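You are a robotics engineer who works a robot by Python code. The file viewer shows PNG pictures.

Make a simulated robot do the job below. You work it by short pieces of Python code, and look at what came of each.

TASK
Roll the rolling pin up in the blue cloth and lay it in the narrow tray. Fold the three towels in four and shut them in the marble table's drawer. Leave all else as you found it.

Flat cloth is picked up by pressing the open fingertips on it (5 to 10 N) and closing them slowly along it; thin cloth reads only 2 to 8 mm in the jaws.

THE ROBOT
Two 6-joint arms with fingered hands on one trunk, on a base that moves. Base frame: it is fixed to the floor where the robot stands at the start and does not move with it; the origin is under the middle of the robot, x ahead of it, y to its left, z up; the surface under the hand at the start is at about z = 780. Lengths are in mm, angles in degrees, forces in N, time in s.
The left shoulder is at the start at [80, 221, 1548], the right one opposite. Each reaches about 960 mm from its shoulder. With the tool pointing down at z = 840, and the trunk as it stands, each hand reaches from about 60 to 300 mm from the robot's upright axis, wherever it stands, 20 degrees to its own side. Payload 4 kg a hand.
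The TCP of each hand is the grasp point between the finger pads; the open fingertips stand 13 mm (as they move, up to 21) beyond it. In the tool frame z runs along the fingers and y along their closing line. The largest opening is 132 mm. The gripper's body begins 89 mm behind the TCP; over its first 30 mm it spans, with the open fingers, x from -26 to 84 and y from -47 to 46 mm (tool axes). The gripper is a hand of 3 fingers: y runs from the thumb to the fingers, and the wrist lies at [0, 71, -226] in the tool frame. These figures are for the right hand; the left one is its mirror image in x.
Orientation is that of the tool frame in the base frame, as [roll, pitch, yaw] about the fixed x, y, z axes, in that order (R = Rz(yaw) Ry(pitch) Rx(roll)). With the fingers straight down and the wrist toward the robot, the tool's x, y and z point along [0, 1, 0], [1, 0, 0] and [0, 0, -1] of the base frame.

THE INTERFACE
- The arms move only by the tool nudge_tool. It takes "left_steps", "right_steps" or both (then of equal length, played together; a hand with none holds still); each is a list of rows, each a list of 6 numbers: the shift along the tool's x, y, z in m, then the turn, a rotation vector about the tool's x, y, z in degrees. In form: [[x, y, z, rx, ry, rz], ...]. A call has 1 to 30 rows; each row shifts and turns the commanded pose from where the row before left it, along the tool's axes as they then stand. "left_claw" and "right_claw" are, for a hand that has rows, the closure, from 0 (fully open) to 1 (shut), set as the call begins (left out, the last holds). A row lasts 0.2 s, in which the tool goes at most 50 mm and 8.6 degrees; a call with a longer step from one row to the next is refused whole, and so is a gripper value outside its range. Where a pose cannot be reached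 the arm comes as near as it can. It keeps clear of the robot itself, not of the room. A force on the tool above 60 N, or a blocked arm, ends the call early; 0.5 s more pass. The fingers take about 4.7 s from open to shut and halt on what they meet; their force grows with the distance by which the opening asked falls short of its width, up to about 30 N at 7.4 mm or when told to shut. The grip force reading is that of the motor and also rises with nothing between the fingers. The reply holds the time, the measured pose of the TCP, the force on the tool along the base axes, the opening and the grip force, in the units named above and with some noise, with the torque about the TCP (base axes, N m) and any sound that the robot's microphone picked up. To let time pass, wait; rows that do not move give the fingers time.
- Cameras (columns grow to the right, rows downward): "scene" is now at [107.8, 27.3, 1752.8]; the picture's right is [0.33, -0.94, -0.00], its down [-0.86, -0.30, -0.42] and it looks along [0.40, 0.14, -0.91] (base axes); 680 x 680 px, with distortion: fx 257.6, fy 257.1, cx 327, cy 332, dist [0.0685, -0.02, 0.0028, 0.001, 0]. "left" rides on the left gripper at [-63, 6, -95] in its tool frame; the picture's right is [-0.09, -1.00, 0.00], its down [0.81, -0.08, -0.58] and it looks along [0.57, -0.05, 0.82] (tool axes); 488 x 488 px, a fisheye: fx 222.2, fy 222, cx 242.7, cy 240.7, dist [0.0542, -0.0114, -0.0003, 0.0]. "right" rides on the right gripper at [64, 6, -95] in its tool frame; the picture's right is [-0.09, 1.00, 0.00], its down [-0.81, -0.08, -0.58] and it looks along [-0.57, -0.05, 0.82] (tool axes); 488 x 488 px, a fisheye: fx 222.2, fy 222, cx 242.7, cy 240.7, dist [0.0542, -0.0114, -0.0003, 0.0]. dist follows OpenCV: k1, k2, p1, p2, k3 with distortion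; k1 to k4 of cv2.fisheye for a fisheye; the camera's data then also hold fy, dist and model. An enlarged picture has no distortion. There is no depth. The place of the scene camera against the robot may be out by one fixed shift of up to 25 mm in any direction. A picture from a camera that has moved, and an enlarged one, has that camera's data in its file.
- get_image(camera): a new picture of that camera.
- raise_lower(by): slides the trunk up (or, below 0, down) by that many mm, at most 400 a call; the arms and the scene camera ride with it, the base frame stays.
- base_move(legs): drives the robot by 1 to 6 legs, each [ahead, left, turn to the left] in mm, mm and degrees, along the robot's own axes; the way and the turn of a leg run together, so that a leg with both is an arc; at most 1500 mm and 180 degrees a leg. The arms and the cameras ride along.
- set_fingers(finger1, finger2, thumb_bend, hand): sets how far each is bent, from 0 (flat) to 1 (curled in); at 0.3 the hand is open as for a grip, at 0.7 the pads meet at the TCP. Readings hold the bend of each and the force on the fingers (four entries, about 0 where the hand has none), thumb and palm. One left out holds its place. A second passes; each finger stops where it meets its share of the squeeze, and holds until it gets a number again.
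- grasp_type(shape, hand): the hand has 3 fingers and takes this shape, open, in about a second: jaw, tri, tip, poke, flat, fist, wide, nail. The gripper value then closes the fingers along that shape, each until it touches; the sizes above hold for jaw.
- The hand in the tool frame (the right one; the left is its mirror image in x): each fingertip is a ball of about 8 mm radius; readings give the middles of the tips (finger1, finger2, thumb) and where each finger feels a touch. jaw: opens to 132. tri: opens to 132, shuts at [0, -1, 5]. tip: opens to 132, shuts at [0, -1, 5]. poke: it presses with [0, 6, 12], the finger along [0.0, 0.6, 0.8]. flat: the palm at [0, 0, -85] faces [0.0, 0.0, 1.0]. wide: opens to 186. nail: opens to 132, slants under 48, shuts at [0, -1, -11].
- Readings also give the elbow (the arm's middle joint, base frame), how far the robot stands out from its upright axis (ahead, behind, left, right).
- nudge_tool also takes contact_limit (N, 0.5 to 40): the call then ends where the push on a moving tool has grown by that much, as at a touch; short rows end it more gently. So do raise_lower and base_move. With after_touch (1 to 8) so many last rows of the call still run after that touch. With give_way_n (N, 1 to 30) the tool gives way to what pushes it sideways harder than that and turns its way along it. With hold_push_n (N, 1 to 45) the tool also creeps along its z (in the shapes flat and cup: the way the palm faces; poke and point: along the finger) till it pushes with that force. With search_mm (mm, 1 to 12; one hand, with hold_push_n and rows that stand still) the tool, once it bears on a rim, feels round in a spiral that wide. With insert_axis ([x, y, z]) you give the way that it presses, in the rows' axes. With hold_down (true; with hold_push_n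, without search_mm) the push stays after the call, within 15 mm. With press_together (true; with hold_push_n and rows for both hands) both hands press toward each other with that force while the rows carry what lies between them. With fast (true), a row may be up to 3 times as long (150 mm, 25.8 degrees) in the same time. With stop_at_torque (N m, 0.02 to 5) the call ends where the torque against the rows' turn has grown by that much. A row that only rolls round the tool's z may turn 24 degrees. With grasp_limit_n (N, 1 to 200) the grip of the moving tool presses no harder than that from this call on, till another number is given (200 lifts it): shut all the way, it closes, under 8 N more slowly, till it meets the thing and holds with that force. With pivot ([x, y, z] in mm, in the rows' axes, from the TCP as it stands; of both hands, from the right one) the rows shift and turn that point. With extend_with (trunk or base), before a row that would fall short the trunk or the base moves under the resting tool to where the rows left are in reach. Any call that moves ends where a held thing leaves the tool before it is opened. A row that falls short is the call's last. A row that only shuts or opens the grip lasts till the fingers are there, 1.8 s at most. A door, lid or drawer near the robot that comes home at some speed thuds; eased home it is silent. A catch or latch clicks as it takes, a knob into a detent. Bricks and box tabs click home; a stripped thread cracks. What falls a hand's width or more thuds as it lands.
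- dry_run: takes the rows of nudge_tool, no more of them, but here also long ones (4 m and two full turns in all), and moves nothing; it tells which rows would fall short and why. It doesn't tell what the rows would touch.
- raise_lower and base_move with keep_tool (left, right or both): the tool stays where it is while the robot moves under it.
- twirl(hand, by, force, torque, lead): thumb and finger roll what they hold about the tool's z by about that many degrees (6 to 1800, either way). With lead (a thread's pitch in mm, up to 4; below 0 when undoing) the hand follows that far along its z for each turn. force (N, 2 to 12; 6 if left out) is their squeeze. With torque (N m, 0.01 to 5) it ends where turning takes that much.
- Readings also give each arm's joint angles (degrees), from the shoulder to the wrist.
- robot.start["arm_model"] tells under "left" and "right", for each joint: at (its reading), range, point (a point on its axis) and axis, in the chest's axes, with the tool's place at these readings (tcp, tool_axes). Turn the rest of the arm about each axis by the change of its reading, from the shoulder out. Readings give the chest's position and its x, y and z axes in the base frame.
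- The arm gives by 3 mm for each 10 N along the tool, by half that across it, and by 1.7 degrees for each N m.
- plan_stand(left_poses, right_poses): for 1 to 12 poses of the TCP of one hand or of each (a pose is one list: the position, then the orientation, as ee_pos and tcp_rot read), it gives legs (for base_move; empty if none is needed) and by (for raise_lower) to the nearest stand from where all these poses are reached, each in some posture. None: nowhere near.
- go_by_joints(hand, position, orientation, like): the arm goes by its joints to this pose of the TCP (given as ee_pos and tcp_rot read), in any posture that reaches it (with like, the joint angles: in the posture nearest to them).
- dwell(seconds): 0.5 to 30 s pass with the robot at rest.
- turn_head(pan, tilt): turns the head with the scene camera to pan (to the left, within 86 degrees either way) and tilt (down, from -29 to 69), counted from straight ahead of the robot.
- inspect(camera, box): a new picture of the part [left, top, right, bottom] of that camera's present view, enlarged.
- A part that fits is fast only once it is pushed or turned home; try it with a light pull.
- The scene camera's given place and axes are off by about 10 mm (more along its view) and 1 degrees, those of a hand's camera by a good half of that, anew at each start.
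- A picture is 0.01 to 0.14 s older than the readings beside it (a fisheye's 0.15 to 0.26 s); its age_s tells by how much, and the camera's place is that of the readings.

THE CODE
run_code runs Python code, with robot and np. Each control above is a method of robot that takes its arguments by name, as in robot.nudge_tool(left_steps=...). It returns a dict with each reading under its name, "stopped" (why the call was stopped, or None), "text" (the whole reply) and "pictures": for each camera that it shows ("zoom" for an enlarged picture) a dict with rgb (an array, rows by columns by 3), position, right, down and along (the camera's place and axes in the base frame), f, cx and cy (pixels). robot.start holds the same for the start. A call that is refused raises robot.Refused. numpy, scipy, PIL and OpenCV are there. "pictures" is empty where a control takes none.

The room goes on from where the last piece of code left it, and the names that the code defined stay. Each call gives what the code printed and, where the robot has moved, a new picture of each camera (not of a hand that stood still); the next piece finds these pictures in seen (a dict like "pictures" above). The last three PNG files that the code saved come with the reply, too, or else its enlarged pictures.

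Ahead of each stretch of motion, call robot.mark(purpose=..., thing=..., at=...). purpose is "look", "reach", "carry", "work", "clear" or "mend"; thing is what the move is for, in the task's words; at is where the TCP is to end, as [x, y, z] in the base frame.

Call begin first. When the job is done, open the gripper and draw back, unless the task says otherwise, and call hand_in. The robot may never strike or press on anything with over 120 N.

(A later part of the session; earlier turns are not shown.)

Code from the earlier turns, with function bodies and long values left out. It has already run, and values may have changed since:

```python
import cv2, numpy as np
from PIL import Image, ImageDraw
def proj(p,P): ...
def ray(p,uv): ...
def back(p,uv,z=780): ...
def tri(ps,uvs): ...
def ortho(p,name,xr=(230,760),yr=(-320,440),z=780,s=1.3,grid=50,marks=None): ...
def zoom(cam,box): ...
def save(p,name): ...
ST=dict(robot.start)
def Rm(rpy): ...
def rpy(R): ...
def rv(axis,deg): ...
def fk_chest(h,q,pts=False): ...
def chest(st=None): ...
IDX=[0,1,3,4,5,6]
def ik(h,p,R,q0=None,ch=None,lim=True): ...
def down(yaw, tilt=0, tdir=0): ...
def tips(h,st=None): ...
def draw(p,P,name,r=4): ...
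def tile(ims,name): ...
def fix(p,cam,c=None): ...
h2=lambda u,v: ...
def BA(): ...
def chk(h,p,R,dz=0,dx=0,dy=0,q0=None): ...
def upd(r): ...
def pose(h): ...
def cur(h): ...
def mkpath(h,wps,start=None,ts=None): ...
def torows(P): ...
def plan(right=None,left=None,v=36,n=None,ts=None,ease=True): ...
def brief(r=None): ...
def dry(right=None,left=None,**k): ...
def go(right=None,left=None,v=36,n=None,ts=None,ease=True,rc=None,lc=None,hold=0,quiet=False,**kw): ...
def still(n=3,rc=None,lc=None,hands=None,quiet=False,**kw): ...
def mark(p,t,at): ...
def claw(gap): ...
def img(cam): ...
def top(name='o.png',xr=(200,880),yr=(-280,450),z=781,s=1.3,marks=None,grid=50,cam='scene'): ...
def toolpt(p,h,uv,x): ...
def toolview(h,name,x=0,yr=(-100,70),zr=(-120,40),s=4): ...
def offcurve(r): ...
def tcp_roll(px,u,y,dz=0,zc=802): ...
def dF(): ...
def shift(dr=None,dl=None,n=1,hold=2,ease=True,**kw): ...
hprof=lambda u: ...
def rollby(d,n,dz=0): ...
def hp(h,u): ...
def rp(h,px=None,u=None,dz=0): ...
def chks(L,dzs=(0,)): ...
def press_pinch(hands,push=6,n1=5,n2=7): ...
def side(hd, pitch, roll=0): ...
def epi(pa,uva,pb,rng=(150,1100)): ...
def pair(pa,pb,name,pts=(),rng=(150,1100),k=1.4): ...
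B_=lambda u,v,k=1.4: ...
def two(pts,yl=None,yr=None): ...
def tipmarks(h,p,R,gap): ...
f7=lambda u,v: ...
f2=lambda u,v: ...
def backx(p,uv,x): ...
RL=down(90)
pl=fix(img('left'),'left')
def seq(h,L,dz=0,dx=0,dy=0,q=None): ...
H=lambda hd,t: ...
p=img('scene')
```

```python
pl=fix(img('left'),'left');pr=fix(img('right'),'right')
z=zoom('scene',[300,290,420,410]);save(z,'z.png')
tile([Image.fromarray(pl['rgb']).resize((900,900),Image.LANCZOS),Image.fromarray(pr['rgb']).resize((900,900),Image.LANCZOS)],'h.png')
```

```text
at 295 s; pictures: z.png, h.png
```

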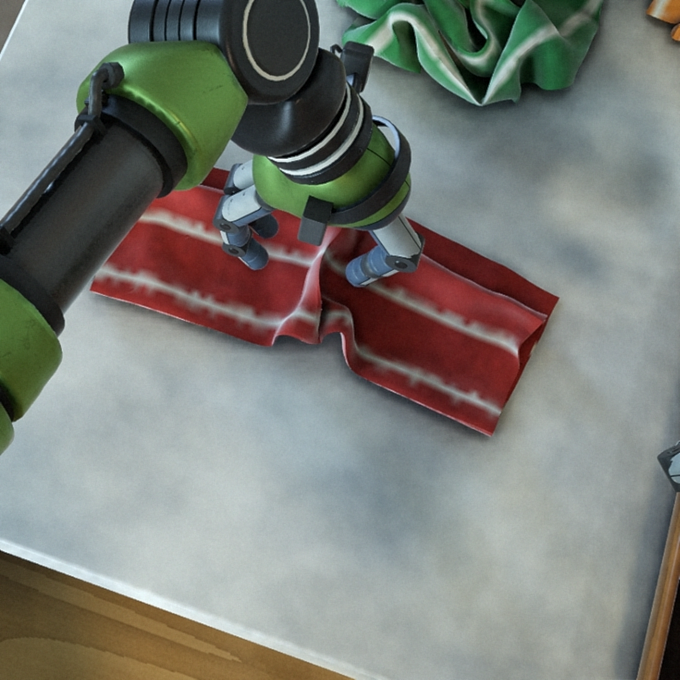

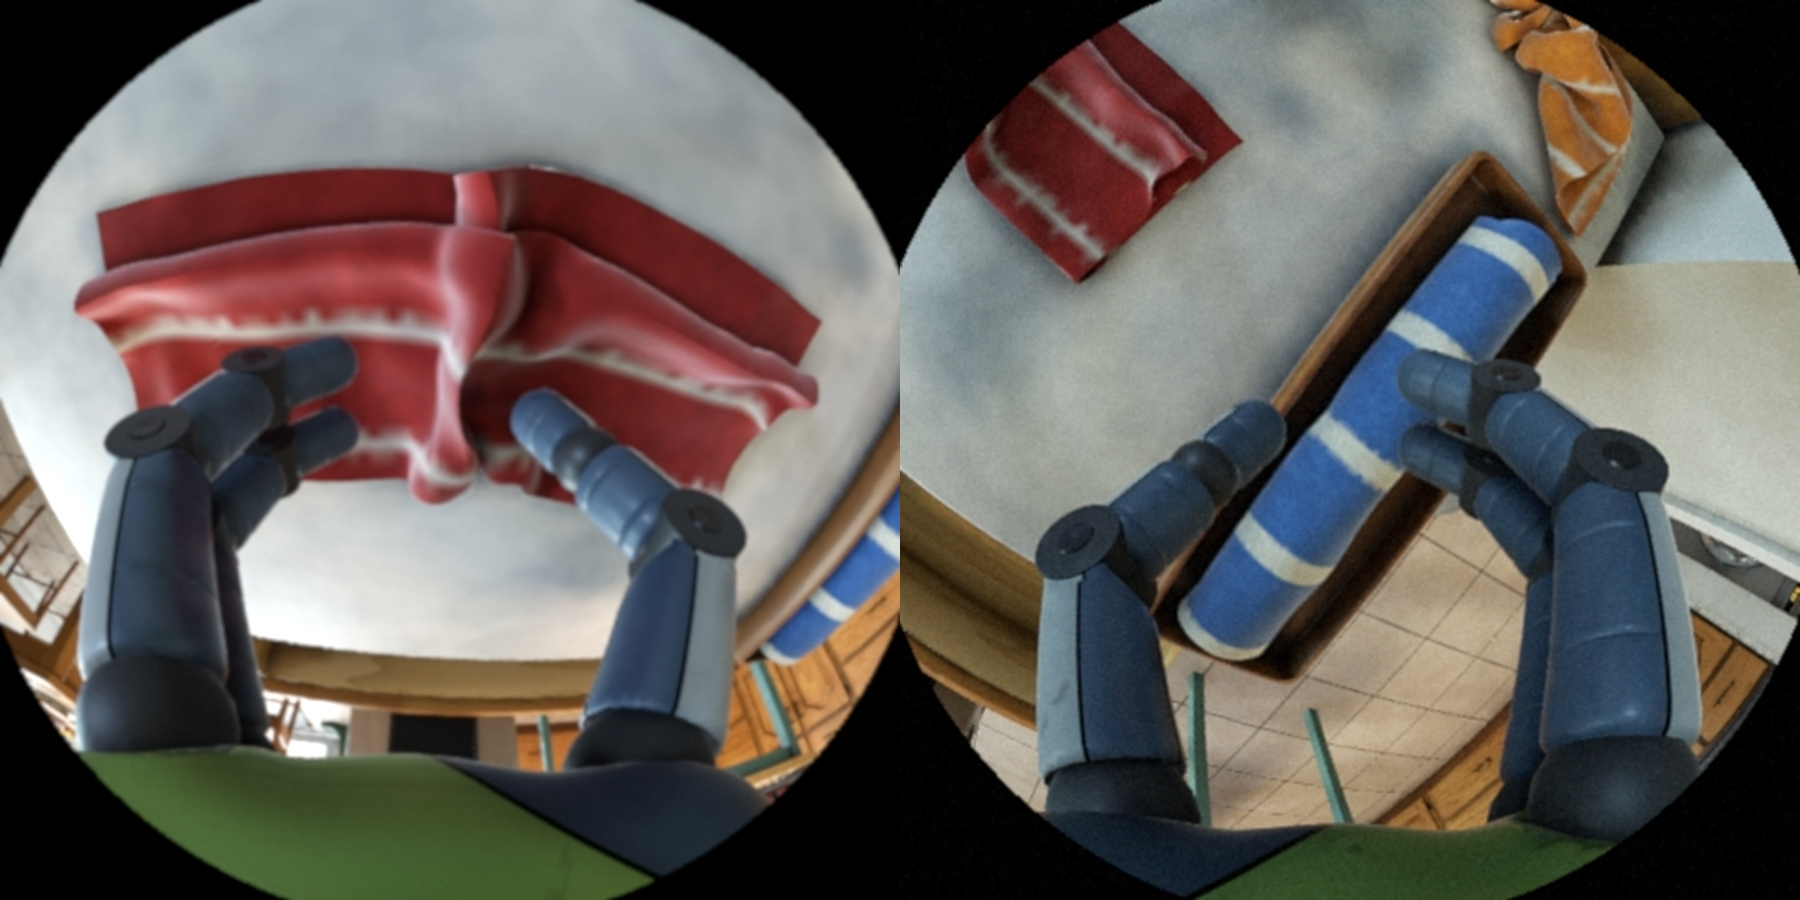

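```python
print(robot.start['arm_model']['left'] if False else [ (j['range']) for j in robot.start['arm_model']['left']['joints']] if isinstance(robot.start['arm_model']['left'],dict) and 'joints' in robot.start['arm_model']['left'] else robot.start['arm_model']['left'])
for dz in (0,-70,-120):
    L={'p45':((470,232,795),down(45)),'p0':((470,232,795),down(0)),'p-45':((470,232,795),down(-45)),'d-45':((440,386,795),down(-45)),'up':((440,440,850),H(-80,35)),'pre':((440,480,795),H(-90,72)),'grip':((440,424,783),H(-90,75)),
       'lift':((420,330,950),H(-90,65)),'hang':((380,300,1110),H(-90,70)),'over':((180,300,1090),H(-90,65)),'touch':((180,290,975),H(-90,50)),'half':((180,85,800),H(-90,40)),'end':((180,240,678),H(-90,25))}
    seq('left',L,dz)
```

```text
{'at': [16.63, 38.97, 0.0, 24.84, -10.81, -102.35, -15.26], 'range': [[-107.0, 107.0], [-66.0, 124.0], [0.0, 0.0], [2.0, 147.0], [-164.0, 164.0], [-115.0, 115.0], [-172.0, 172.0]], 'point': [[75.6, 219.6, 104.1], [75.8, 219.7, 0.5], [143.9, 240.0, -86.8], [330.8, 295.8, -266.4], [409.1, 319.2, -348.6], [609.3, 378.9, -450.6], [564.5, 378.9, -504.4]], 'axis': [[-0.0027, -0.0008, 1.0], [0.2861, -0.9582, 0.0], [0.0, 0.0, 0.0], [0.2861, -0.9582, 0.0], [-0.861, -0.2571, 0.4388], [0.2022, -0.9647, -0.1684], [0.64, 0.0, 0.7684]], 'slides': [False, False, False, False, False, False, False], 'tcp': [539.4, 378.9, -676.5], 'tool_axes': [[0.0, 1.0, 0.0], [1.0, 0.0, 0.0036], [0.0036, 0.0, -1.0]]}
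  0 p45 [  -6.   15.   61.   31. -103.   51.] 0 elbow [ 212.  207. -351.]
  0 p0 [ -11.   21.   53.    8. -114.   12.] 0 elbow [ 243.  187. -336.]
  0 p-45 [ -18.   19.   56.  -18. -111.  -28.] 0 elbow [ 229.  172. -340.]
  0 d-45 [   1.   10.   69.  -29. -107.  -48.] 0 elbow [ 177.  222. -363.]
  0 up [  27.    5.   85.   -5.  -88. -106.] 0 elbow [ 137.  250. -370.]
  0 pre [  42.   37.   12.   24.  -70. -144.] 27 elbow [ 265.  392. -276.]
  0 grip [  38.   34.   12.   28.  -69. -143.] 24 elbow [ 266.  368. -289.]
  0 lift [  27.   46.    2.   27.  -78. -136.] 133 elbow [ 341.  354. -231.]
  0 hang [  25.   54.    2.   30.  -97. -135.] 232 elbow [ 373.  357. -187.]
  0 over [  49.   35.    2.   21.  -94. -158.] 329 elbow [ 239.  406. -284.]
  0 touch [  44.   30.    2.   17.  -74. -153.] 299 elbow [ 235.  371. -306.]
  0 half [-36.  24.   2.  21. -37. -78.] 202 elbow [ 228.  109. -326.]
  0 end [-20.  14.   2. -23. -29. -50.] 127 elbow [ 197.  177. -354.]
  -70 p45 [  -6.   13.   77.   33. -114.   58.] 0 elbow [ 195.  208. -357.]
  -70 p0 [ -12.   21.   58.    9. -115.   14.] 54 elbow [ 245.  185. -335.]
  -70 p-45 [ -17.   17.   67.  -20. -115.  -33.] 39 elbow [ 215.  179. -347.]
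  -70 d-45 [   2.    7.   84.  -31. -115.  -55.] 13 elbow [ 159.  223. -367.]
  -70 up [  27.    4.   97.   -5. -100. -107.] 0 elbow [ 136.  250. -370.]
  -70 pre [  42.   29.   36.   23.  -88. -138.] 0 elbow [ 237.  366. -307.]
  -70 grip [  38.   24.   41.   27.  -88. -135.] 0 elbow [ 224.  335. -326.]
  -70 lift [  26.    3.  103.   25. -115. -107.] 7 elbow [ 130.  246. -372.]
  -70 hang [  25.   -6.  127.   40. -115.  -91.] 100 elbow [  76.  220. -376.]
  -70 over [  40.  -38.  147.   26. -115. -119.] 109 elbow [ -75.   91. -320.]
  -70 touch [  37.  -36.  146.    9. -115. -124.] 6 elbow [ -75.  105. -325.]
  -70 half [-52. -29. 117.   0. -88. -38.] 0 elbow [ -14.  337. -346.]
  -70 end [-25. -33. 100. -14. -74. -60.] 0 elbow [ -76.  293. -336.]
  -120 p45 [  -7.   11.   85.   35. -115.   63.] 28 elbow [ 185.  207. -360.]
  -120 p0 [ -12.   18.   66.    9. -115.   16.] 96 elbow [ 226.  188. -344.]
  -120 p-45 [ -15.   14.   76.  -22. -115.  -37.] 77 elbow [ 197.  187. -355.]
  -120 d-45 [   3.    4.   92.  -33. -115.  -60.] 45 elbow [ 143.  224. -370.]
  -120 up [  27.    6.  104.   -5. -108. -108.] 0 elbow [ 143.  253. -369.]
  -120 pre [  42.   24.   55.   23. -100. -133.] 0 elbow [ 213.  345. -327.]
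  -120 grip [  38.   19.   58.   27.  -99. -129.] 0 elbow [ 199.  316. -342.]
  -120 lift [  26.    2.  109.   28. -115. -104.] 40 elbow [ 125.  244. -372.]
  -120 hang [  24.   -5.  131.   45. -115.  -85.] 126 elbow [  81.  222. -376.]
  -120 over [  37.  -36.  147.   31. -115. -113.] 147 elbow [ -74.  105. -326.]
  -120 touch [  38.  -36.  147.   11. -115. -123.] 48 elbow [ -74.  104. -326.]
  -120 half [-52. -30. 125.   0. -96. -38.] 0 elbow [ -17.  339. -345.]
  -120 end [-25. -36. 110. -14. -81. -62.] 0 elbow [ -94.  301. -326.]
at 295 s; pictures: none, as the robot has not moved
```

```python
def best(h,p,R,dz=0,dx=0,dy=0,seeds=None):
    out=None
    for s in seeds or ([20,10,0,70,10,-85,-100],[-20,-10,0,90,0,-80,-50],[0,15,0,60,0,-70,0],[-20,10,0,70,-10,-85,100]):
        q,e=chk(h,p,R,dz,dx,dy,q0=s)
        if out is None or e<out[1]-.5: out=(q,e)
        if e<.5: break
    return out
def scan(h,L,stands):
    for st in stands:
        print('stand dz,dx,dy',st)
        for n,(p,R) in L.items():
            q,e=best(h,p,R,*st);print('   %-6s'%n,q[IDX].round(),round(e))
L={'pre':((440,470,792),H(-90,72)),'grip':((440,424,783),H(-90,75)),'lift':((430,330,930),H(-90,75)),'hang':((400,280,1110),H(-90,95))}
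scan('left',L,[(-40,0,0),(-20,0,0),(0,30,0),(50,0,0),(100,0,0)])
L={'over':((180,270,1110),H(-90,95)),'touch':((180,270,965),H(-90,70)),'half':((180,90,800),H(-90,45)),'end':((180,240,678),H(-90,25))}
scan('left',L,[(0,0,0),(-40,0,0),(0,-100,0),(-40,-100,0),(-70,-200,0)])
```

```text
stand dz,dx,dy (-40, 0, 0)
   pre    [  42.   39.   12.   24.  -74. -143.] 2
   grip   [  38.   34.   16.   28.  -75. -141.] 0
   lift   [  29.    6.   87.   32. -108. -113.] 0
   hang   [  26.   -1.  109.   61. -115.  -89.] 45
stand dz,dx,dy (-20, 0, 0)
   pre    [  42.   37.   12.   24.  -72. -143.] 13
   grip   [  38.   35.   12.   28.  -71. -142.] 12
   lift   [  29.    6.   83.   31. -106. -114.] 0
   hang   [  27.   -1.  106.   60. -115.  -92.] 38
stand dz,dx,dy (0, 30, 0)
   pre    [  44.   35.   12.   23.  -71. -146.] 13
   grip   [  40.   33.   12.   27.  -70. -145.] 12
   lift   [  31.    3.   84.   31. -104. -118.] 0
   hang   [  28.   -6.  107.   58. -115.  -96.] 39
stand dz,dx,dy (50, 0, 0)
   pre    [  41.   34.   12.   24.  -64. -143.] 55
   grip   [  38.   31.   12.   28.  -63. -143.] 54
   lift   [  29.    9.   68.   30.  -95. -121.] 0
   hang   [  28.   -0.   95.   54. -115. -102.] 8
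stand dz,dx,dy (100, 0, 0)
   pre    [  41.   31.   12.   24.  -58. -143.] 86
   grip   [  37.   29.   12.   28.  -58. -143.] 87
   lift   [  29.   13.   53.   30.  -85. -127.] 0
   hang   [  29.    1.   87.   51. -112. -109.] 0
stand dz,dx,dy (0, 0, 0)
   over   [  37.  -34.  128.   51. -115. -111.] 93
   touch  [  48.  -32.  122.   21. -112. -134.] 0
   half   [-47. -28. 103.   4. -71. -44.] 0
   end    [-25. -26.  83. -15. -64. -57.] 0
stand dz,dx,dy (-40, 0, 0)
   over   [  34.  -36.  134.   55. -115. -104.] 105
   touch  [  47.  -33.  128.   23. -115. -130.] 10
   half   [-47. -30. 111.   4. -77. -43.] 0
   end    [-25. -30.  93. -14. -70. -59.] 0
stand dz,dx,dy (0, -100, 0)
   over   [  32.  -20.  119.   56. -115. -101.] 59
   touch  [  31.  -20.  114.   27. -109. -115.] 0
   half   [-30. -17.  95.   5. -76. -61.] 0
   end    [-14. -14.  75. -16. -65. -68.] 0
stand dz,dx,dy (-40, -100, 0)
   over   [  30.  -21.  125.   60. -115.  -95.] 73
   touch  [  31.  -19.  120.   28. -115. -112.] 0
   half   [-30. -19. 103.   4. -82. -60.] 0
   end    [-14. -18.  85. -15. -72. -70.] 0
stand dz,dx,dy (-70, -200, 0)
   over   [  25.   -5.  116.   64. -115.  -84.] 55
   touch  [  22.   -5.  112.   31. -115. -100.] 7
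   half   [-22.  -6.  97.   5. -90. -68.] 0
   end    [-10.  -5.  80. -15. -78. -76.] 0
at 295 s; pictures: none, as the robot has not moved
```

```python
L={'pre':((370,465,792),H(-90,72)),'grip':((370,424,783),H(-90,75)),'grip2':((370,424,783),H(-80,70)),'pre3':((345,465,792),H(-90,72)),'grip3':((345,424,783),H(-90,75))}
scan('left',L,[(0,0,0)])
for x,y in ((360,280),(270,290),(180,290)):
    for z in (1000,1030,1060,1090):
        print(x,y,z,[ (t,round(best('left',(x,y,z),H(-90,t))[1])) for t in (75,85,95,105,115)])
L={'p':((470,232,795),down(0)),'d':((370,390,795),down(0)),'p-30':((470,232,795),down(-30)),'d-30':((370,390,795),down(-30)),'p-60':((470,232,795),down(-60)),'d-60':((370,390,795),down(-60)),'p-90':((470,232,795),down(-90)),'d-90':((370,390,795),down(-90))}
scan('left',L,[(0,0,0)])
```

```text
stand dz,dx,dy (0, 0, 0)
   pre    [  47.   28.   23.   22.  -77. -147.] 0
   grip   [  44.   26.   22.   25.  -76. -146.] 0
   grip2  [  46.   12.   49.   24.  -80. -134.] 0
   pre3   [  49.   22.   34.   20.  -82. -147.] 0
   grip3  [  46.   19.   34.   24.  -81. -146.] 0
360 280 1000 [(75, 0), (85, 0), (95, 0), (105, 0), (115, 0)]
360 280 1030 [(75, 9), (85, 7), (95, 7), (105, 6), (115, 7)]
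360 280 1060 [(75, 26), (85, 23), (95, 21), (105, 18), (115, 16)]
360 280 1090 [(75, 43), (85, 38), (95, 34), (105, 29), (115, 24)]
270 290 1000 [(75, 10), (85, 19), (95, 28), (105, 34), (115, 40)]
270 290 1030 [(75, 28), (85, 36), (95, 42), (105, 47), (115, 51)]
270 290 1060 [(75, 45), (85, 51), (95, 56), (105, 59), (115, 60)]
270 290 1090 [(75, 62), (85, 66), (95, 68), (105, 69), (115, 67)]
180 290 1000 [(75, 28), (85, 47), (95, 63), (105, 52), (115, 44)]
180 290 1030 [(75, 45), (85, 63), (95, 77), (105, 67), (115, 48)]
180 290 1060 [(75, 61), (85, 78), (95, 90), (105, 85), (115, 61)]
180 290 1090 [(75, 77), (85, 91), (95, 102), (105, 104), (115, 78)]
stand dz,dx,dy (0, 0, 0)
   p      [ -11.   21.   53.    8. -114.   12.] 0
   d      [  10.    2.   76.   -7. -115.  -11.] 23
   p-30   [ -16.   21.   54.  -10. -113.  -15.] 0
   d-30   [   4.    0.   81.  -23. -114.  -37.] 0
   p-60   [ -19.   17.   59.  -26. -107.  -41.] 0
   d-60   [   0.   -4.   85.  -35. -102.  -61.] 0
   p-90   [-22.  12.  67. -37. -95. -66.] 0
   d-90   [ -1.  -9.  91. -40. -84. -83.] 0
at 295 s; pictures: none, as the robot has not moved
```

```python
ortho(pl,'a.png',xr=(400,580),yr=(-40,330),z=783,s=3,grid=20)
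L={'pre':((470,468,792),H(-90,72)),'grip':((470,424,783),H(-90,75))}
scan('left',L,[(-60,0,0),(-80,0,0),(-100,0,0)])
L={'m1':((482,175,838),down(45,3,0)),'m2':((476,200,835),down(0,6,0)),'p':((470,228,806),down(-45)),'d':((455,387,795),down(-45)),'u1':((455,395,835),down(-55,12,-55)),'u2':((462,440,880),H(-80,45)),'pre':((470,468,872),H(-90,72))}
seq('left',L)
print(best('right',(400,-190,985),down(-30,45,0)))
```

```text
stand dz,dx,dy (-60, 0, 0)
   pre    [  39.   41.   12.   25.  -76. -140.] 3
   grip   [  36.   38.   12.   29.  -75. -140.] 1
stand dz,dx,dy (-80, 0, 0)
   pre    [  39.   33.   31.   24.  -86. -136.] 0
   grip   [  36.   29.   34.   28.  -86. -134.] 0
stand dz,dx,dy (-100, 0, 0)
   pre    [  39.   29.   41.   24.  -92. -133.] 0
   grip   [  36.   26.   43.   28.  -92. -131.] 0
  0 m1 [ -13.   15.   70.   33. -104.   59.] 0 elbow [ 206.  191. -352.]
  0 m2 [ -16.   17.   67.   10. -115.   17.] 10 elbow [ 215.  182. -348.]
  0 p [ -18.   19.   59.  -18. -113.  -29.] 0 elbow [ 226.  171. -342.]
  0 d [   1.   12.   66.  -29. -106.  -47.] 0 elbow [ 193.  223. -358.]
  0 u1 [   7.    5.   84.  -25. -102.  -64.] 0 elbow [ 144.  228. -370.]
  0 u2 [  30.    9.   81.    5.  -93. -110.] 0 elbow [ 162.  269. -363.]
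  0 pre [  39.   33.   31.   24.  -86. -136.] 0 elbow [ 260.  370. -292.]
(array([  26.5,  -19.3,    0. ,  127.1,   21.7, -107.3,    2.4]), 5.53384940043641e-11)
at 295 s; pictures: a.png
```

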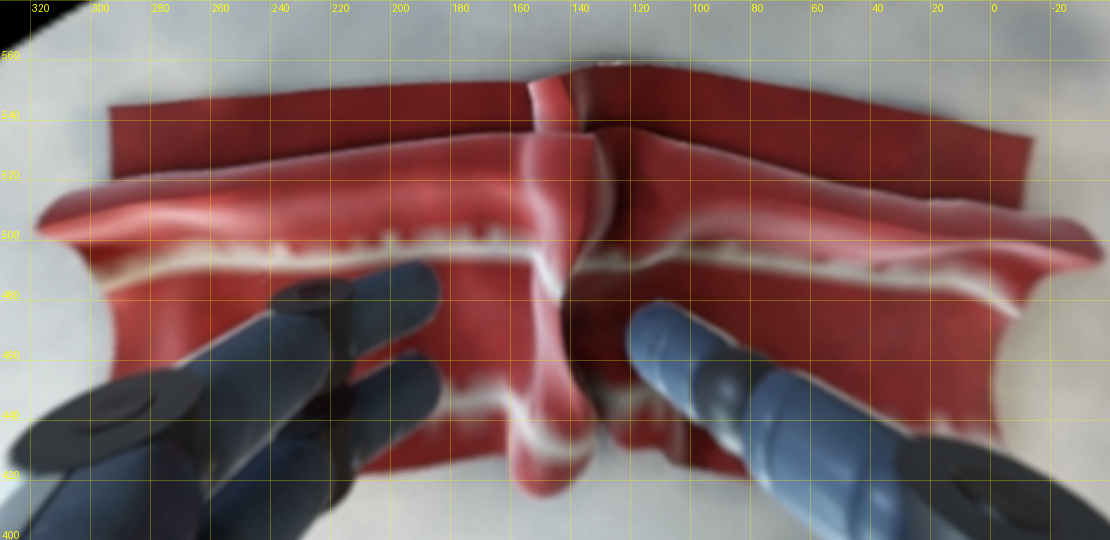

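```python
mark('reach','red towel',(468,231,797))
r=go(left=[((484,165,842),down(65,2,0)),((478,195,840),down(5,12,0)),((471,224,826),down(-38,4,0)),((468,231,801),down(-45))],
     right=[((405,-180,985),down(-30,45,0))],lc=claw(22))
print(tips('left').round(1))
p=fix(img('left'),'left');save(p,'h.png')
top(xr=(350,650),yr=(-50,450),s=2,grid=20,marks=[tuple(t[:2]) for t in tips('left')])
```

```text
right off by [  9.1  19.5 -21.9]
left off by [  9.6 -29.5  36.9]
R [414.1, -160.5, 963.1] [145.5, -20.5, 62.0] F [0.4, -1.0, 2.2] gap 31.5 ff 0.1 q [18, -17, 123, 22, -107, 15]
L [477.6, 201.5, 837.9] [168.6, -0.1, 84.8] F [-0.4, -0.3, 0.8] gap 22.4 ff 0.1 q [-16, 12, 75, 6, -115, 12]
t 298.9 base [-15.4, 105.7, -0.0] chest z 1485.8 ['left hand out of reach, approached as far as the arm can: row 17 (row 17: joint 5 at its end (1 is at the shoulder); short by 3.0 mm and 3.0 degrees)', "left joints allow a turn about the tool's z of: [0.0, -160.0]", "right joints allow a turn about the tool's z of: [60.0, -190.0]"]
[[495.7 188.  837.6]
 [498.6 211.4 836.5]
 [458.6 202.4 829.5]]
at 299 s; pictures: scene, right, left, h.png, o.png
```

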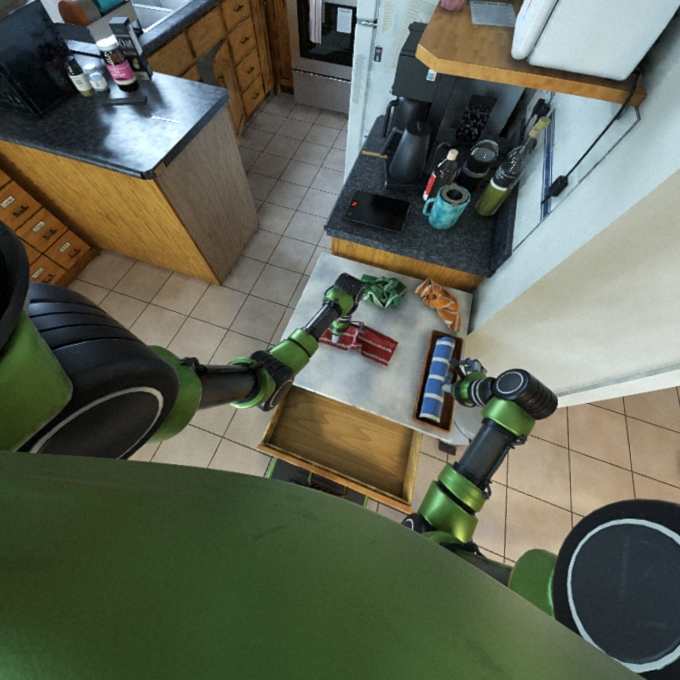

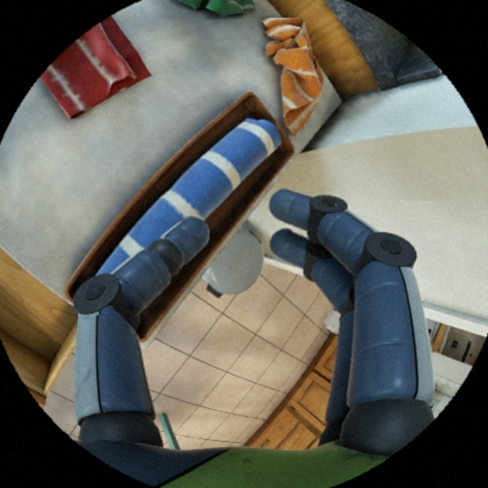

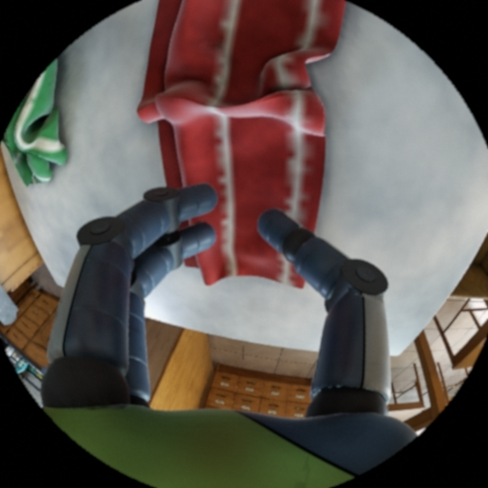

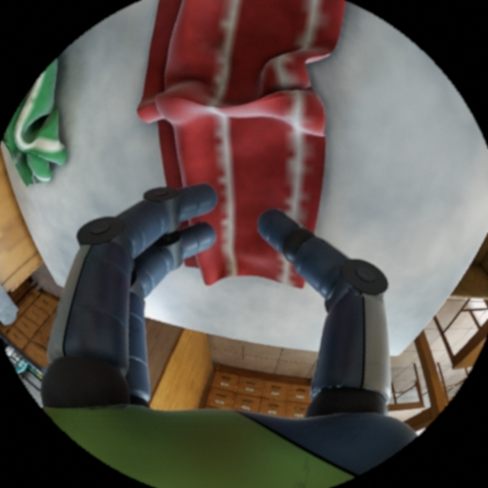

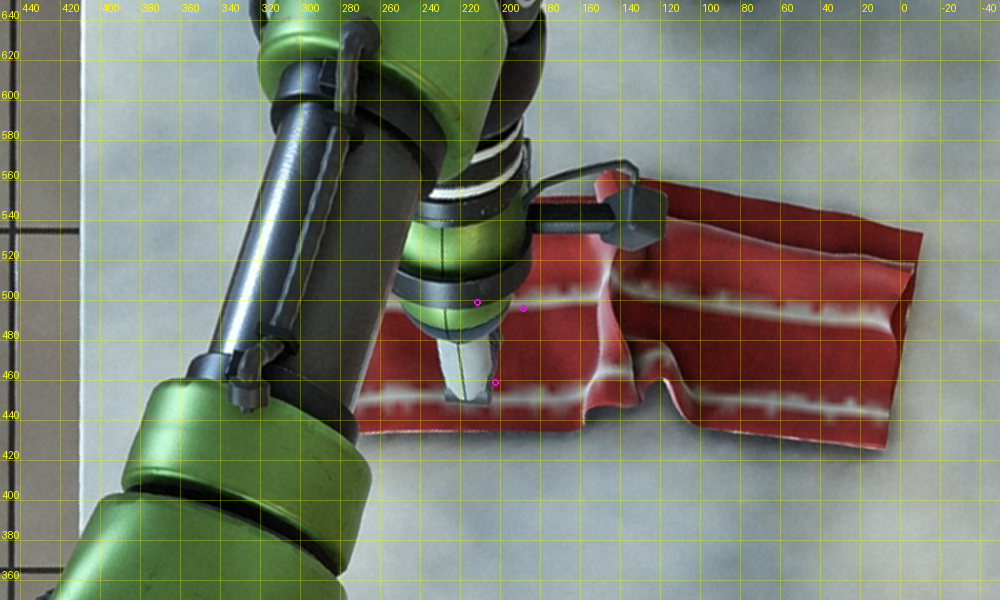

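```python
def okpath(right=None,left=None,verbose=False,**k):
    P,rows=plan(right,left,**k);N=len(list(rows.values())[0])
    if N>30:
        idx=np.unique(np.round(np.linspace(0,N,31)).astype(int));rows={h:torows([p[i] for i in idx]) for h,p in P.items()}
    r=robot.dry_run(**{h+'_steps':x for h,x in rows.items()})
    ok='every row' in r['text'] and 'short' not in r['text']
    if verbose or not ok: print(N,'rows:',r['text'])
    return ok
def sgo(right=None,left=None,v=36,n=None,ts=None,ease=True,**kw):
    if not okpath(right,left,v=v,n=n,ts=ts,ease=ease): print('NOT RUN');return None
    return go(right,left,v=v,n=n,ts=ts,ease=ease,**kw)
W=[((474,218,822),down(-25,11,0)),((469,229,808),down(-48,2,0)),((468,231,801),down(-52))]
okpath(left=W,verbose=True)
r=sgo(left=W,right=[((405,-180,985),down(-30,45,0))])
print(tips('left').round(1))
```

```text
10 rows: every row is in reach
left fingertips at the last pose, as now bent (base frame): [[470.0, 208.0, 796.0], [489.0, 223.0, 796.0], [456.0, 247.0, 797.0]]
R [405.5, -179.5, 985.6] [139.0, -20.7, 67.9] F [0.1, -1.8, 2.1] gap 31.5 ff 0.1 q [24, -20, 128, 22, -106, 4]
L [468.2, 230.9, 800.4] [-179.7, -0.1, 38.1] F [-0.4, -0.3, 0.9] gap 22.4 ff 0.1 q [-19, 17, 60, -22, -111, -34]
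t 302.0 base [-15.4, 105.7, -0.0] chest z 1485.8 ["left joints allow a turn about the tool's z of: [130.0, -20.0]", "right joints allow a turn about the tool's z of: [60.0, -170.0]"]
[[470.5 208.8 796.2]
 [489.4 223.  795. ]
 [455.  246.4 796. ]]
at 302 s; pictures: scene, right, left
```

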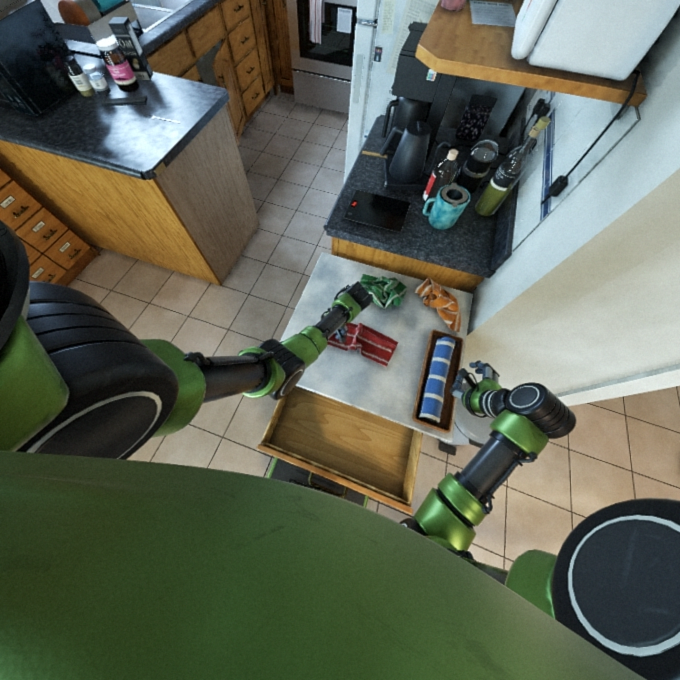

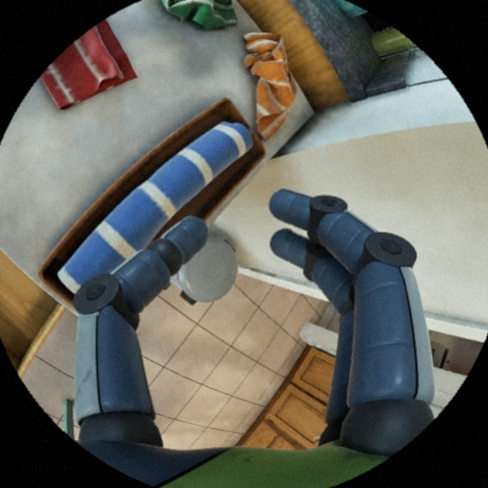

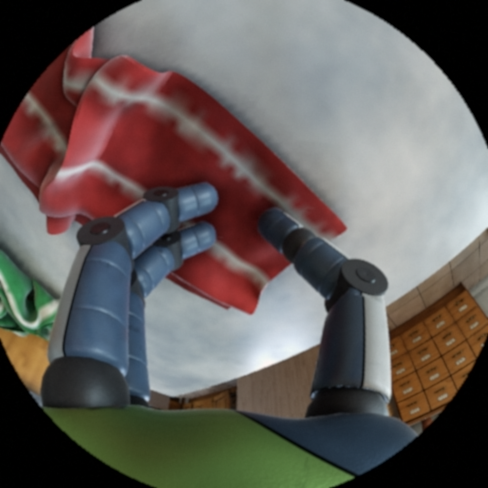

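```python
mark('work','red towel',(460,387,795))
r=still(4,hands=['left'],hold_push_n=3,quiet=True);print(pose('left')[0],ST['left_wrist_force'])
r=shift(dl=(-3,60,0),n=7,hold=0,hold_push_n=3);print(pose('left')[0],ST['left_wrist_force'])
top(xr=(350,650),yr=(-50,450),s=2,grid=20,marks=[tuple(t[:2]) for t in tips('left')])
```

```text
[468.1 231.2 798.8] [-0.5, 0.3, 0.7]
[465.5 291.  796.4] [-0.6, -1.5, 4.6]
at 305 s; pictures: scene, left, o.png
```

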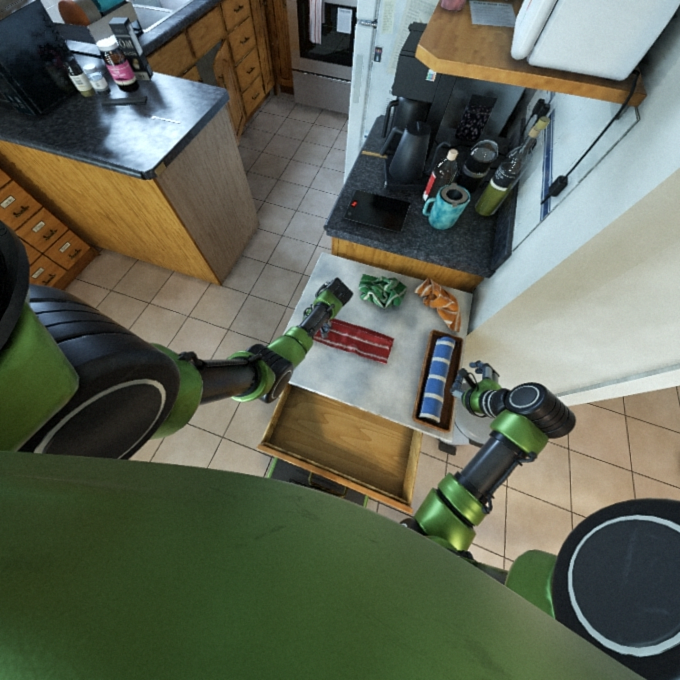

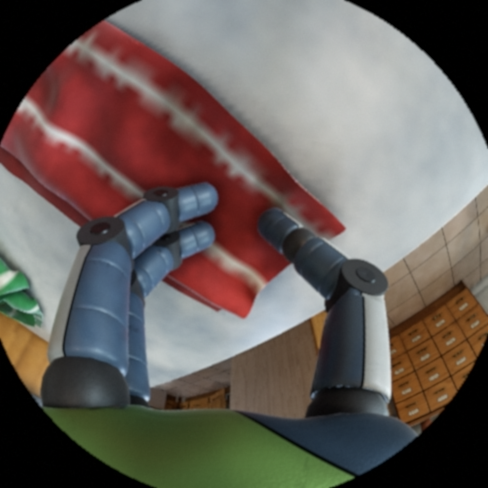

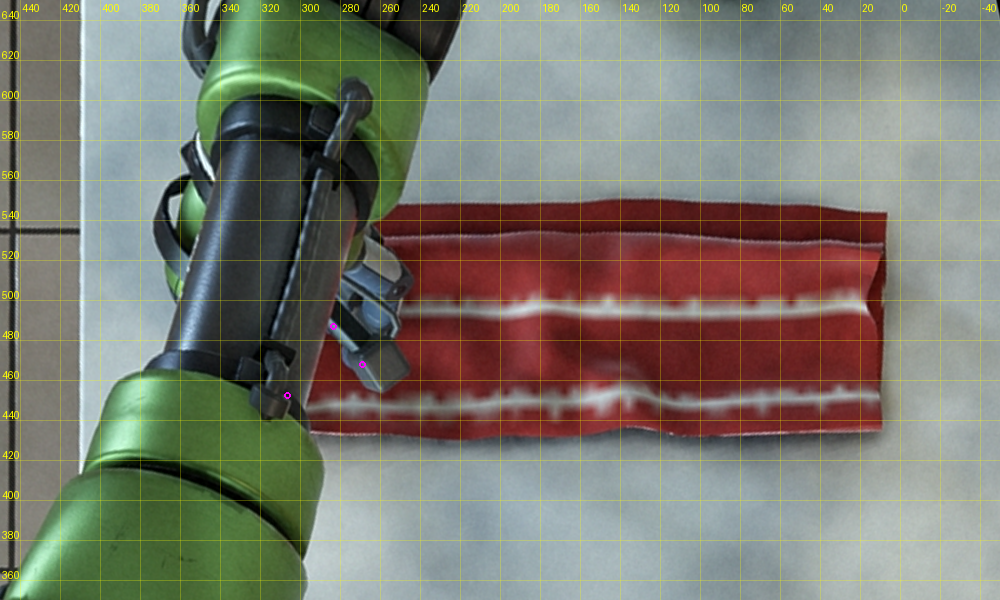

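```python
r=shift(dl=(-3,96,0),n=9,hold=1,hold_push_n=3);print(pose('left')[0],ST['left_wrist_force'])
p=fix(img('left'),'left');save(p,'h.png')
ortho(p,'a.png',xr=(400,580),yr=(280,480),z=783,s=4,grid=20)
```

```text
[462.  387.3 796.7] [-0.8, -1.1, 2.9]
at 308 s; pictures: scene, left, h.png, a.png
```

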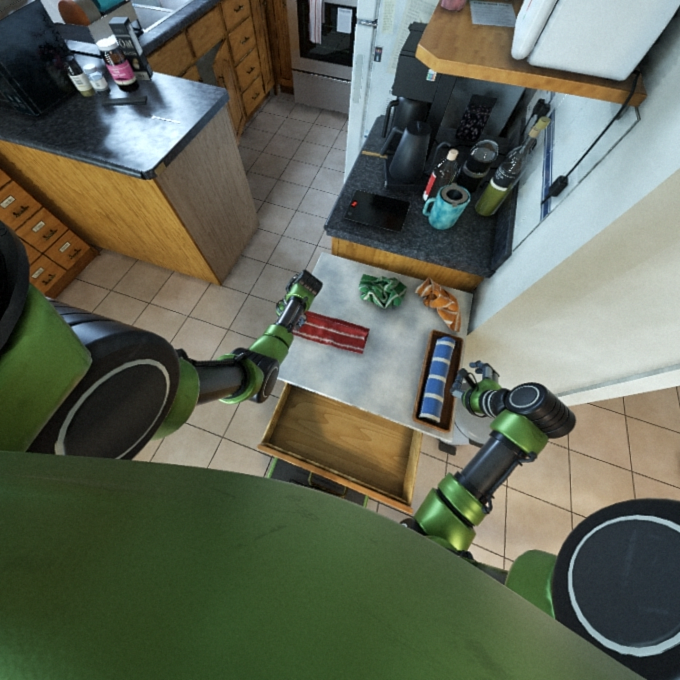

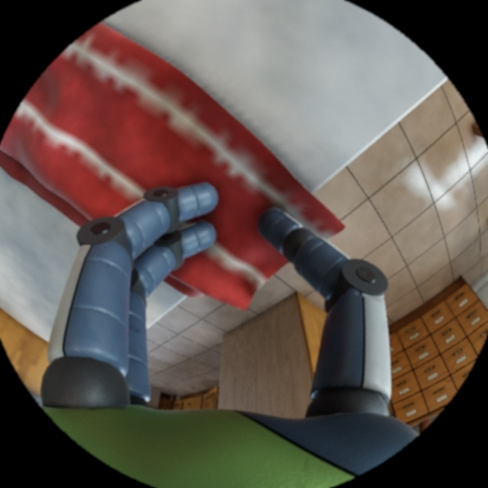

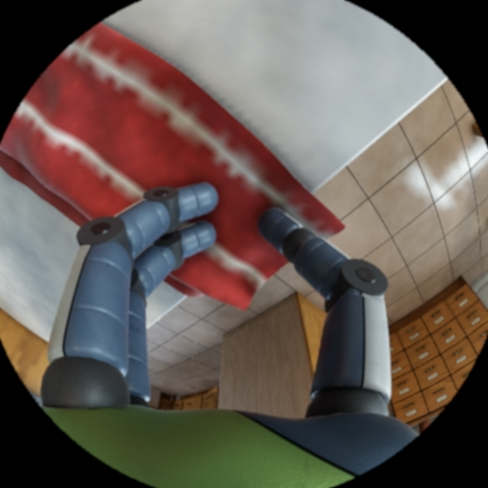

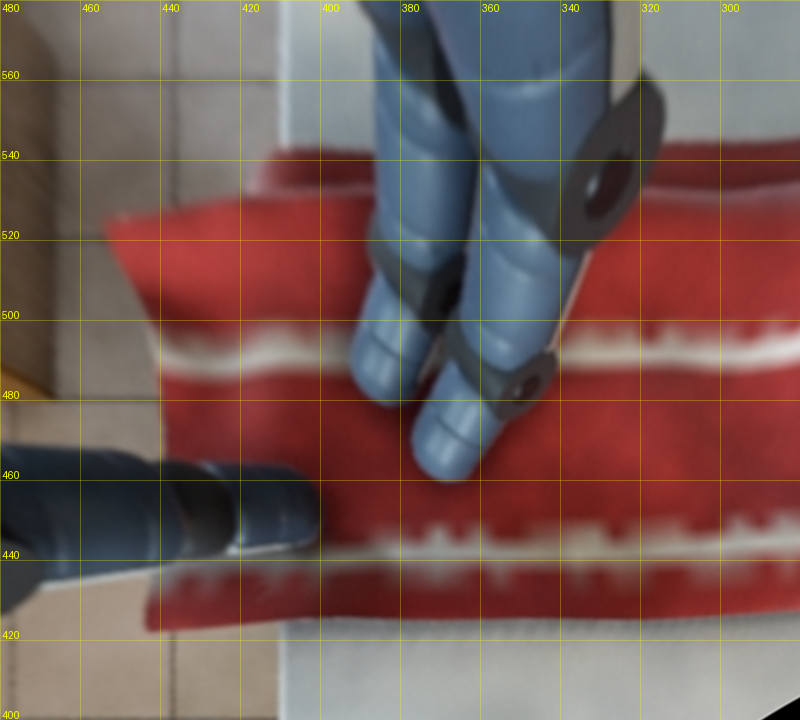

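```python
mark('reach','red towel',(476,424,781))
shift(dl=(0,0,14),n=1,hold=0)
W=[((464,398,842),down(-58,10,-58)),((470,445,872),H(-80,44)),((476,478,868),H(-90,74))]
r=sgo(left=W,lc=claw(58))
if r is not None and not r['stopped']:
    r=upd(robot.raise_lower(by=-82));brief(r)
print(tips('left').round(1))
p=fix(img('left'),'left');z=zoom('left',[110,110,390,390]);save(z,'h.png')
```

```text
R [405.2, -178.1, 986.1] [139.0, -20.7, 67.9] F [0.1, -1.8, 2.2] gap 31.5 ff 0.1 q [24, -20, 128, 22, -106, 4]
L [476.6, 477.8, 867.5] [107.1, -0.3, 0.3] F [-0.1, -0.4, 0.6] gap 57.4 ff 0.1 q [40, 43, 11, 26, -77, -141]
t 312.4 base [-15.5, 105.7, -0.0] chest z 1486.0 ["left joints allow a turn about the tool's z of: [0.0, 0.0]"]
R [405.7, -178.6, 904.3] [139.0, -20.7, 67.9] F [0.4, -2.3, 2.9] gap 31.5 ff 0.1 q [24, -20, 128, 22, -106, 4]
L [476.7, 477.7, 785.9] [107.0, -0.3, 0.4] F [0.0, 0.2, 0.6] gap 57.4 ff 0.0 q [40, 43, 10, 26, -77, -141]
t 314.0 base [-15.4, 105.7, -0.0] chest z 1403.8 []
[[465.2 463.  819.6]
 [488.7 462.6 819.1]
 [476.7 485.1 747.6]]
at 314 s; pictures: scene, right, left, h.png
```

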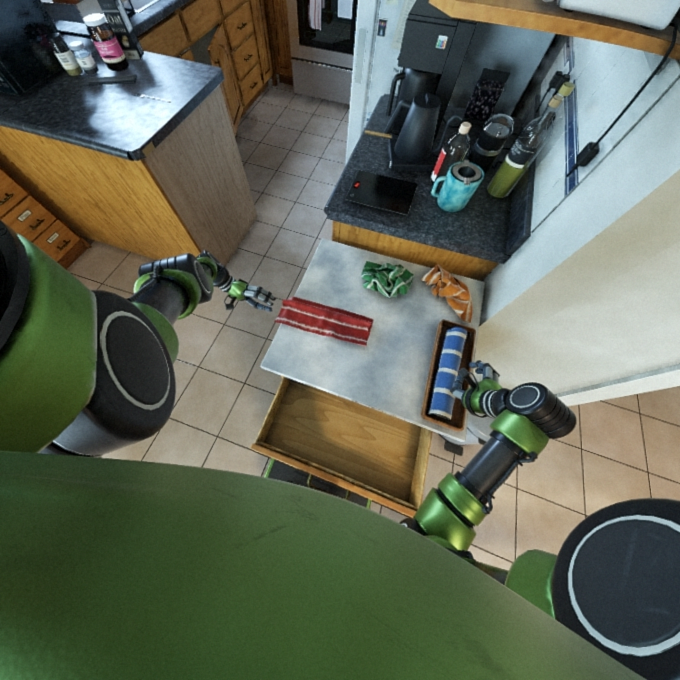

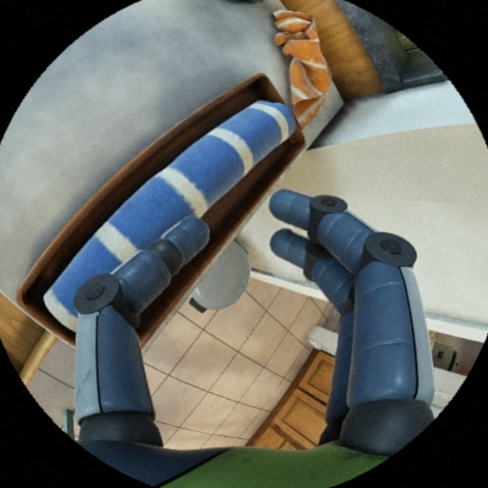

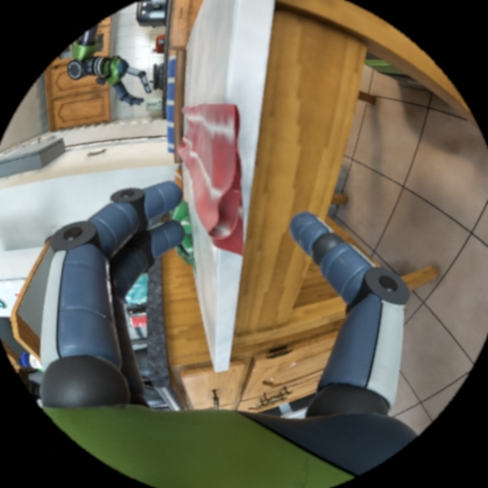

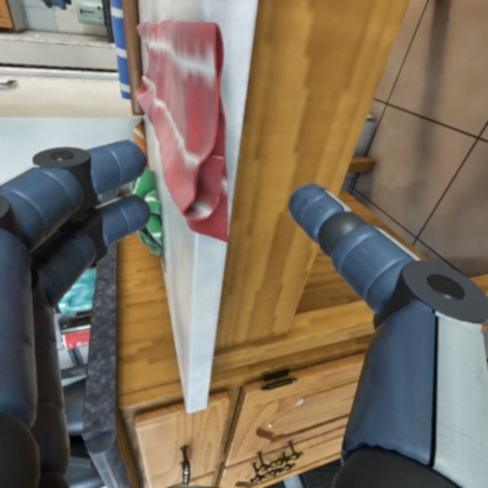

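```python
z=fix(zoom('left',[160,90,290,270]),'left');Image.fromarray(z['rgb']).resize((z['rgb'].shape[1]*2,z['rgb'].shape[0]*2),Image.LANCZOS).save('h.png')
def ortho_y(p,name,y,xr,zr,s=5,grid=10,marks=()):
    Hh=int((zr[1]-zr[0])*s);W=int((xr[1]-xr[0])*s)
    zs=zr[1]-(np.arange(Hh)+.5)/s;xs=xr[1]-(np.arange(W)+.5)/s
    Z,X=np.meshgrid(zs,xs,indexing='ij')
    uv=proj(p,np.stack([X.ravel(),np.full(X.size,y),Z.ravel()],1)).astype(np.float32)
    im=cv2.remap(np.ascontiguousarray(p['rgb']),uv[:,0].reshape(Hh,W),uv[:,1].reshape(Hh,W),cv2.INTER_CUBIC)
    I=Image.fromarray(im);D=ImageDraw.Draw(I,'RGBA')
    for zz in range(int(np.ceil(zr[0]/grid))*grid,int(zr[1])+1,grid):
        v=(zr[1]-zz)*s;D.line([(0,v),(W,v)],fill=(255,255,0,50));D.text((2,v-11),str(zz),fill=(255,255,0,255))
    for x in range(int(np.ceil(xr[0]/grid))*grid,int(xr[1])+1,grid):
        u=(xr[1]-x)*s;D.line([(u,0),(u,Hh)],fill=(255,255,0,50));D.text((u+2,2),str(x),fill=(255,255,0,255))
    I.save(name)
ortho_y(z,'a.png',440,(405,560),(735,820),s=7)
```

```text
at 314 s; pictures: h.png, a.png
```

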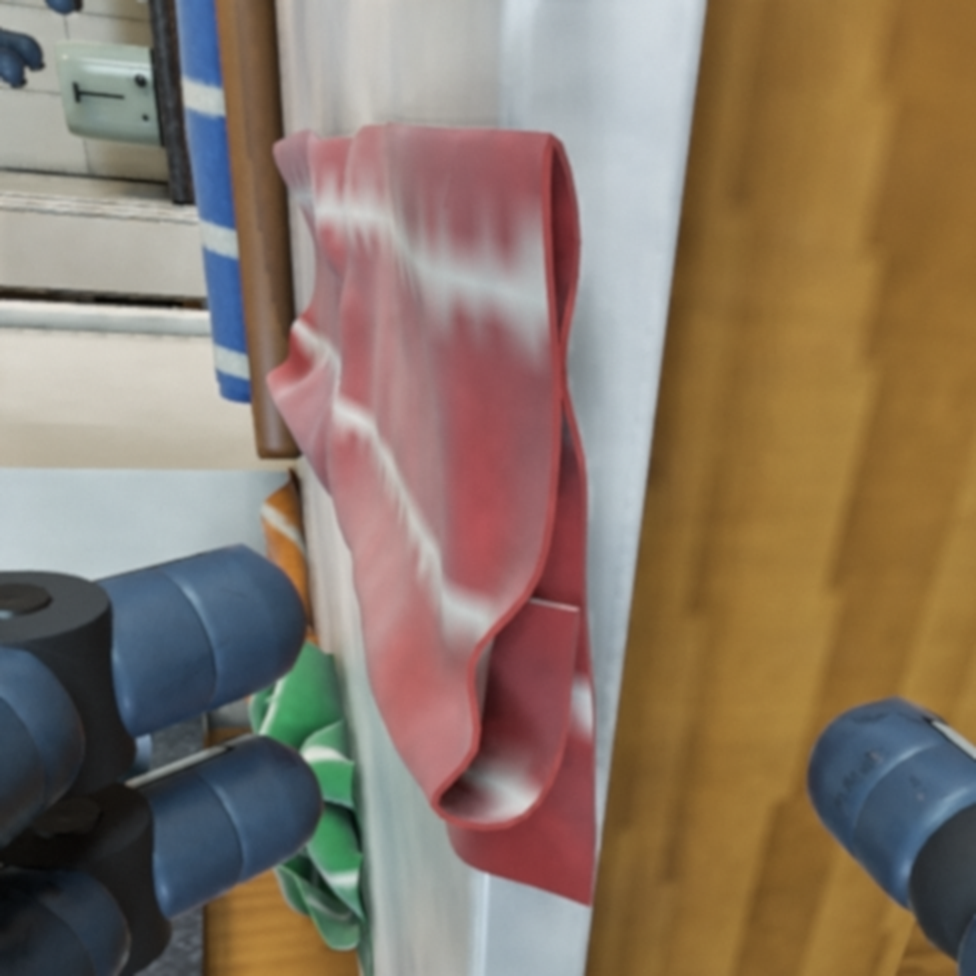

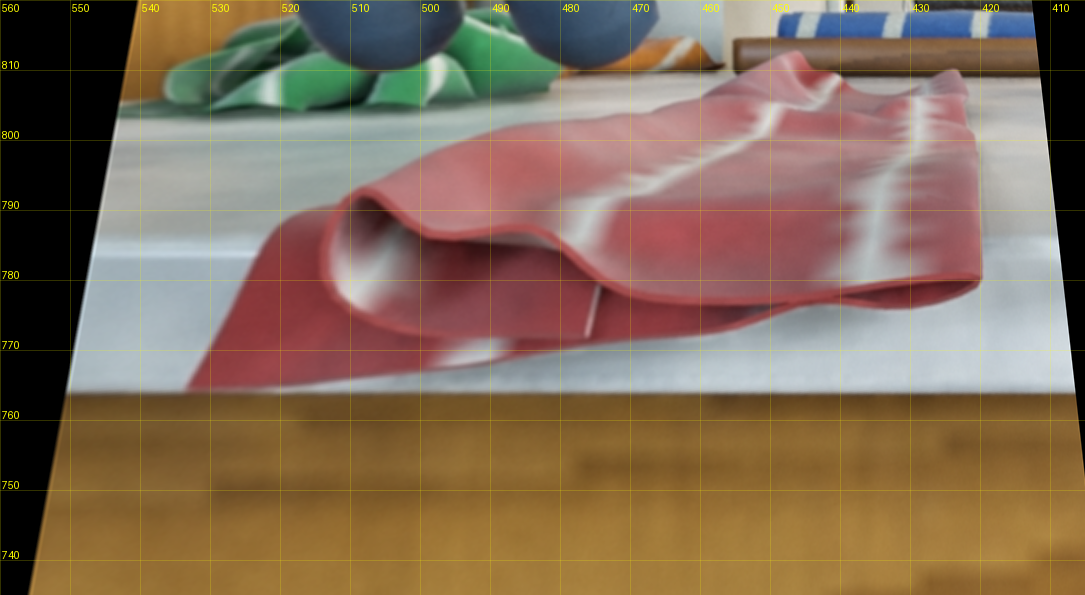

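```python
p=top(xr=(380,600),yr=(60,480),s=2.6,grid=20,z=784)
for dz in (82,100,120):
    print('dz',dz)
    for h,y in (('left',385),('right',150)):
        for n,(x,z,t) in {'pinch':(455,796,0),'up':(480,850,12),'hang':(545,905,25),'land':(435,805,15)}.items():
            q,e=best(h,(x,y,z),down(0,t,0),dz,seeds=[[0,15,0,60,0,-100,0]]);print('  ',h,n,q[IDX].round(),round(e))
```

```text
dz 82
   left pinch [   7.   17.   58.   -5. -115.   -7.] 6
   left up [   7.   10.   79.   -4. -115.   -8.] 12
   left hang [   7.   11.   87.   -2. -113.   -8.] 0
   left land [   8.    2.   82.   -4. -109.   -9.] 0
   right pinch [ -30.   33.   34.   19. -102.   28.] 0
   right up [ -31.   22.   63.   15. -109.   33.] 0
   right hang [ -30.   23.   71.    8. -107.   32.] 0
   right land [ -34.   15.   66.   14. -101.   35.] 0
dz 100
   left pinch [   7.   18.   55.   -5. -112.   -7.] 0
   left up [   7.   10.   76.   -4. -115.   -8.] 0
   left hang [   7.   11.   84.   -2. -110.   -8.] 0
   left land [   8.    3.   78.   -4. -106.   -9.] 0
   right pinch [-30.  39.  19.  19. -94.  25.] 0
   right up [ -31.   23.   59.   14. -106.   32.] 0
   right hang [ -30.   23.   68.    8. -104.   31.] 0
   right land [-34.  16.  61.  14. -98.  34.] 0
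dz 120
   left pinch [   7.   20.   48.   -5. -108.   -7.] 0
   left up [   7.   11.   72.   -4. -111.   -8.] 0
   left hang [   7.   12.   81.   -2. -107.   -7.] 0
   left land [   8.    4.   74.   -4. -102.   -8.] 0
   right pinch [-30.  41.  12.  18. -88.  23.] 10
   right up [ -31.   24.   53.   14. -101.   31.] 0
   right hang [ -30.   23.   64.    8. -100.   31.] 0
   right land [-34.  18.  55.  14. -94.  33.] 0
at 314 s; pictures: o.png
```

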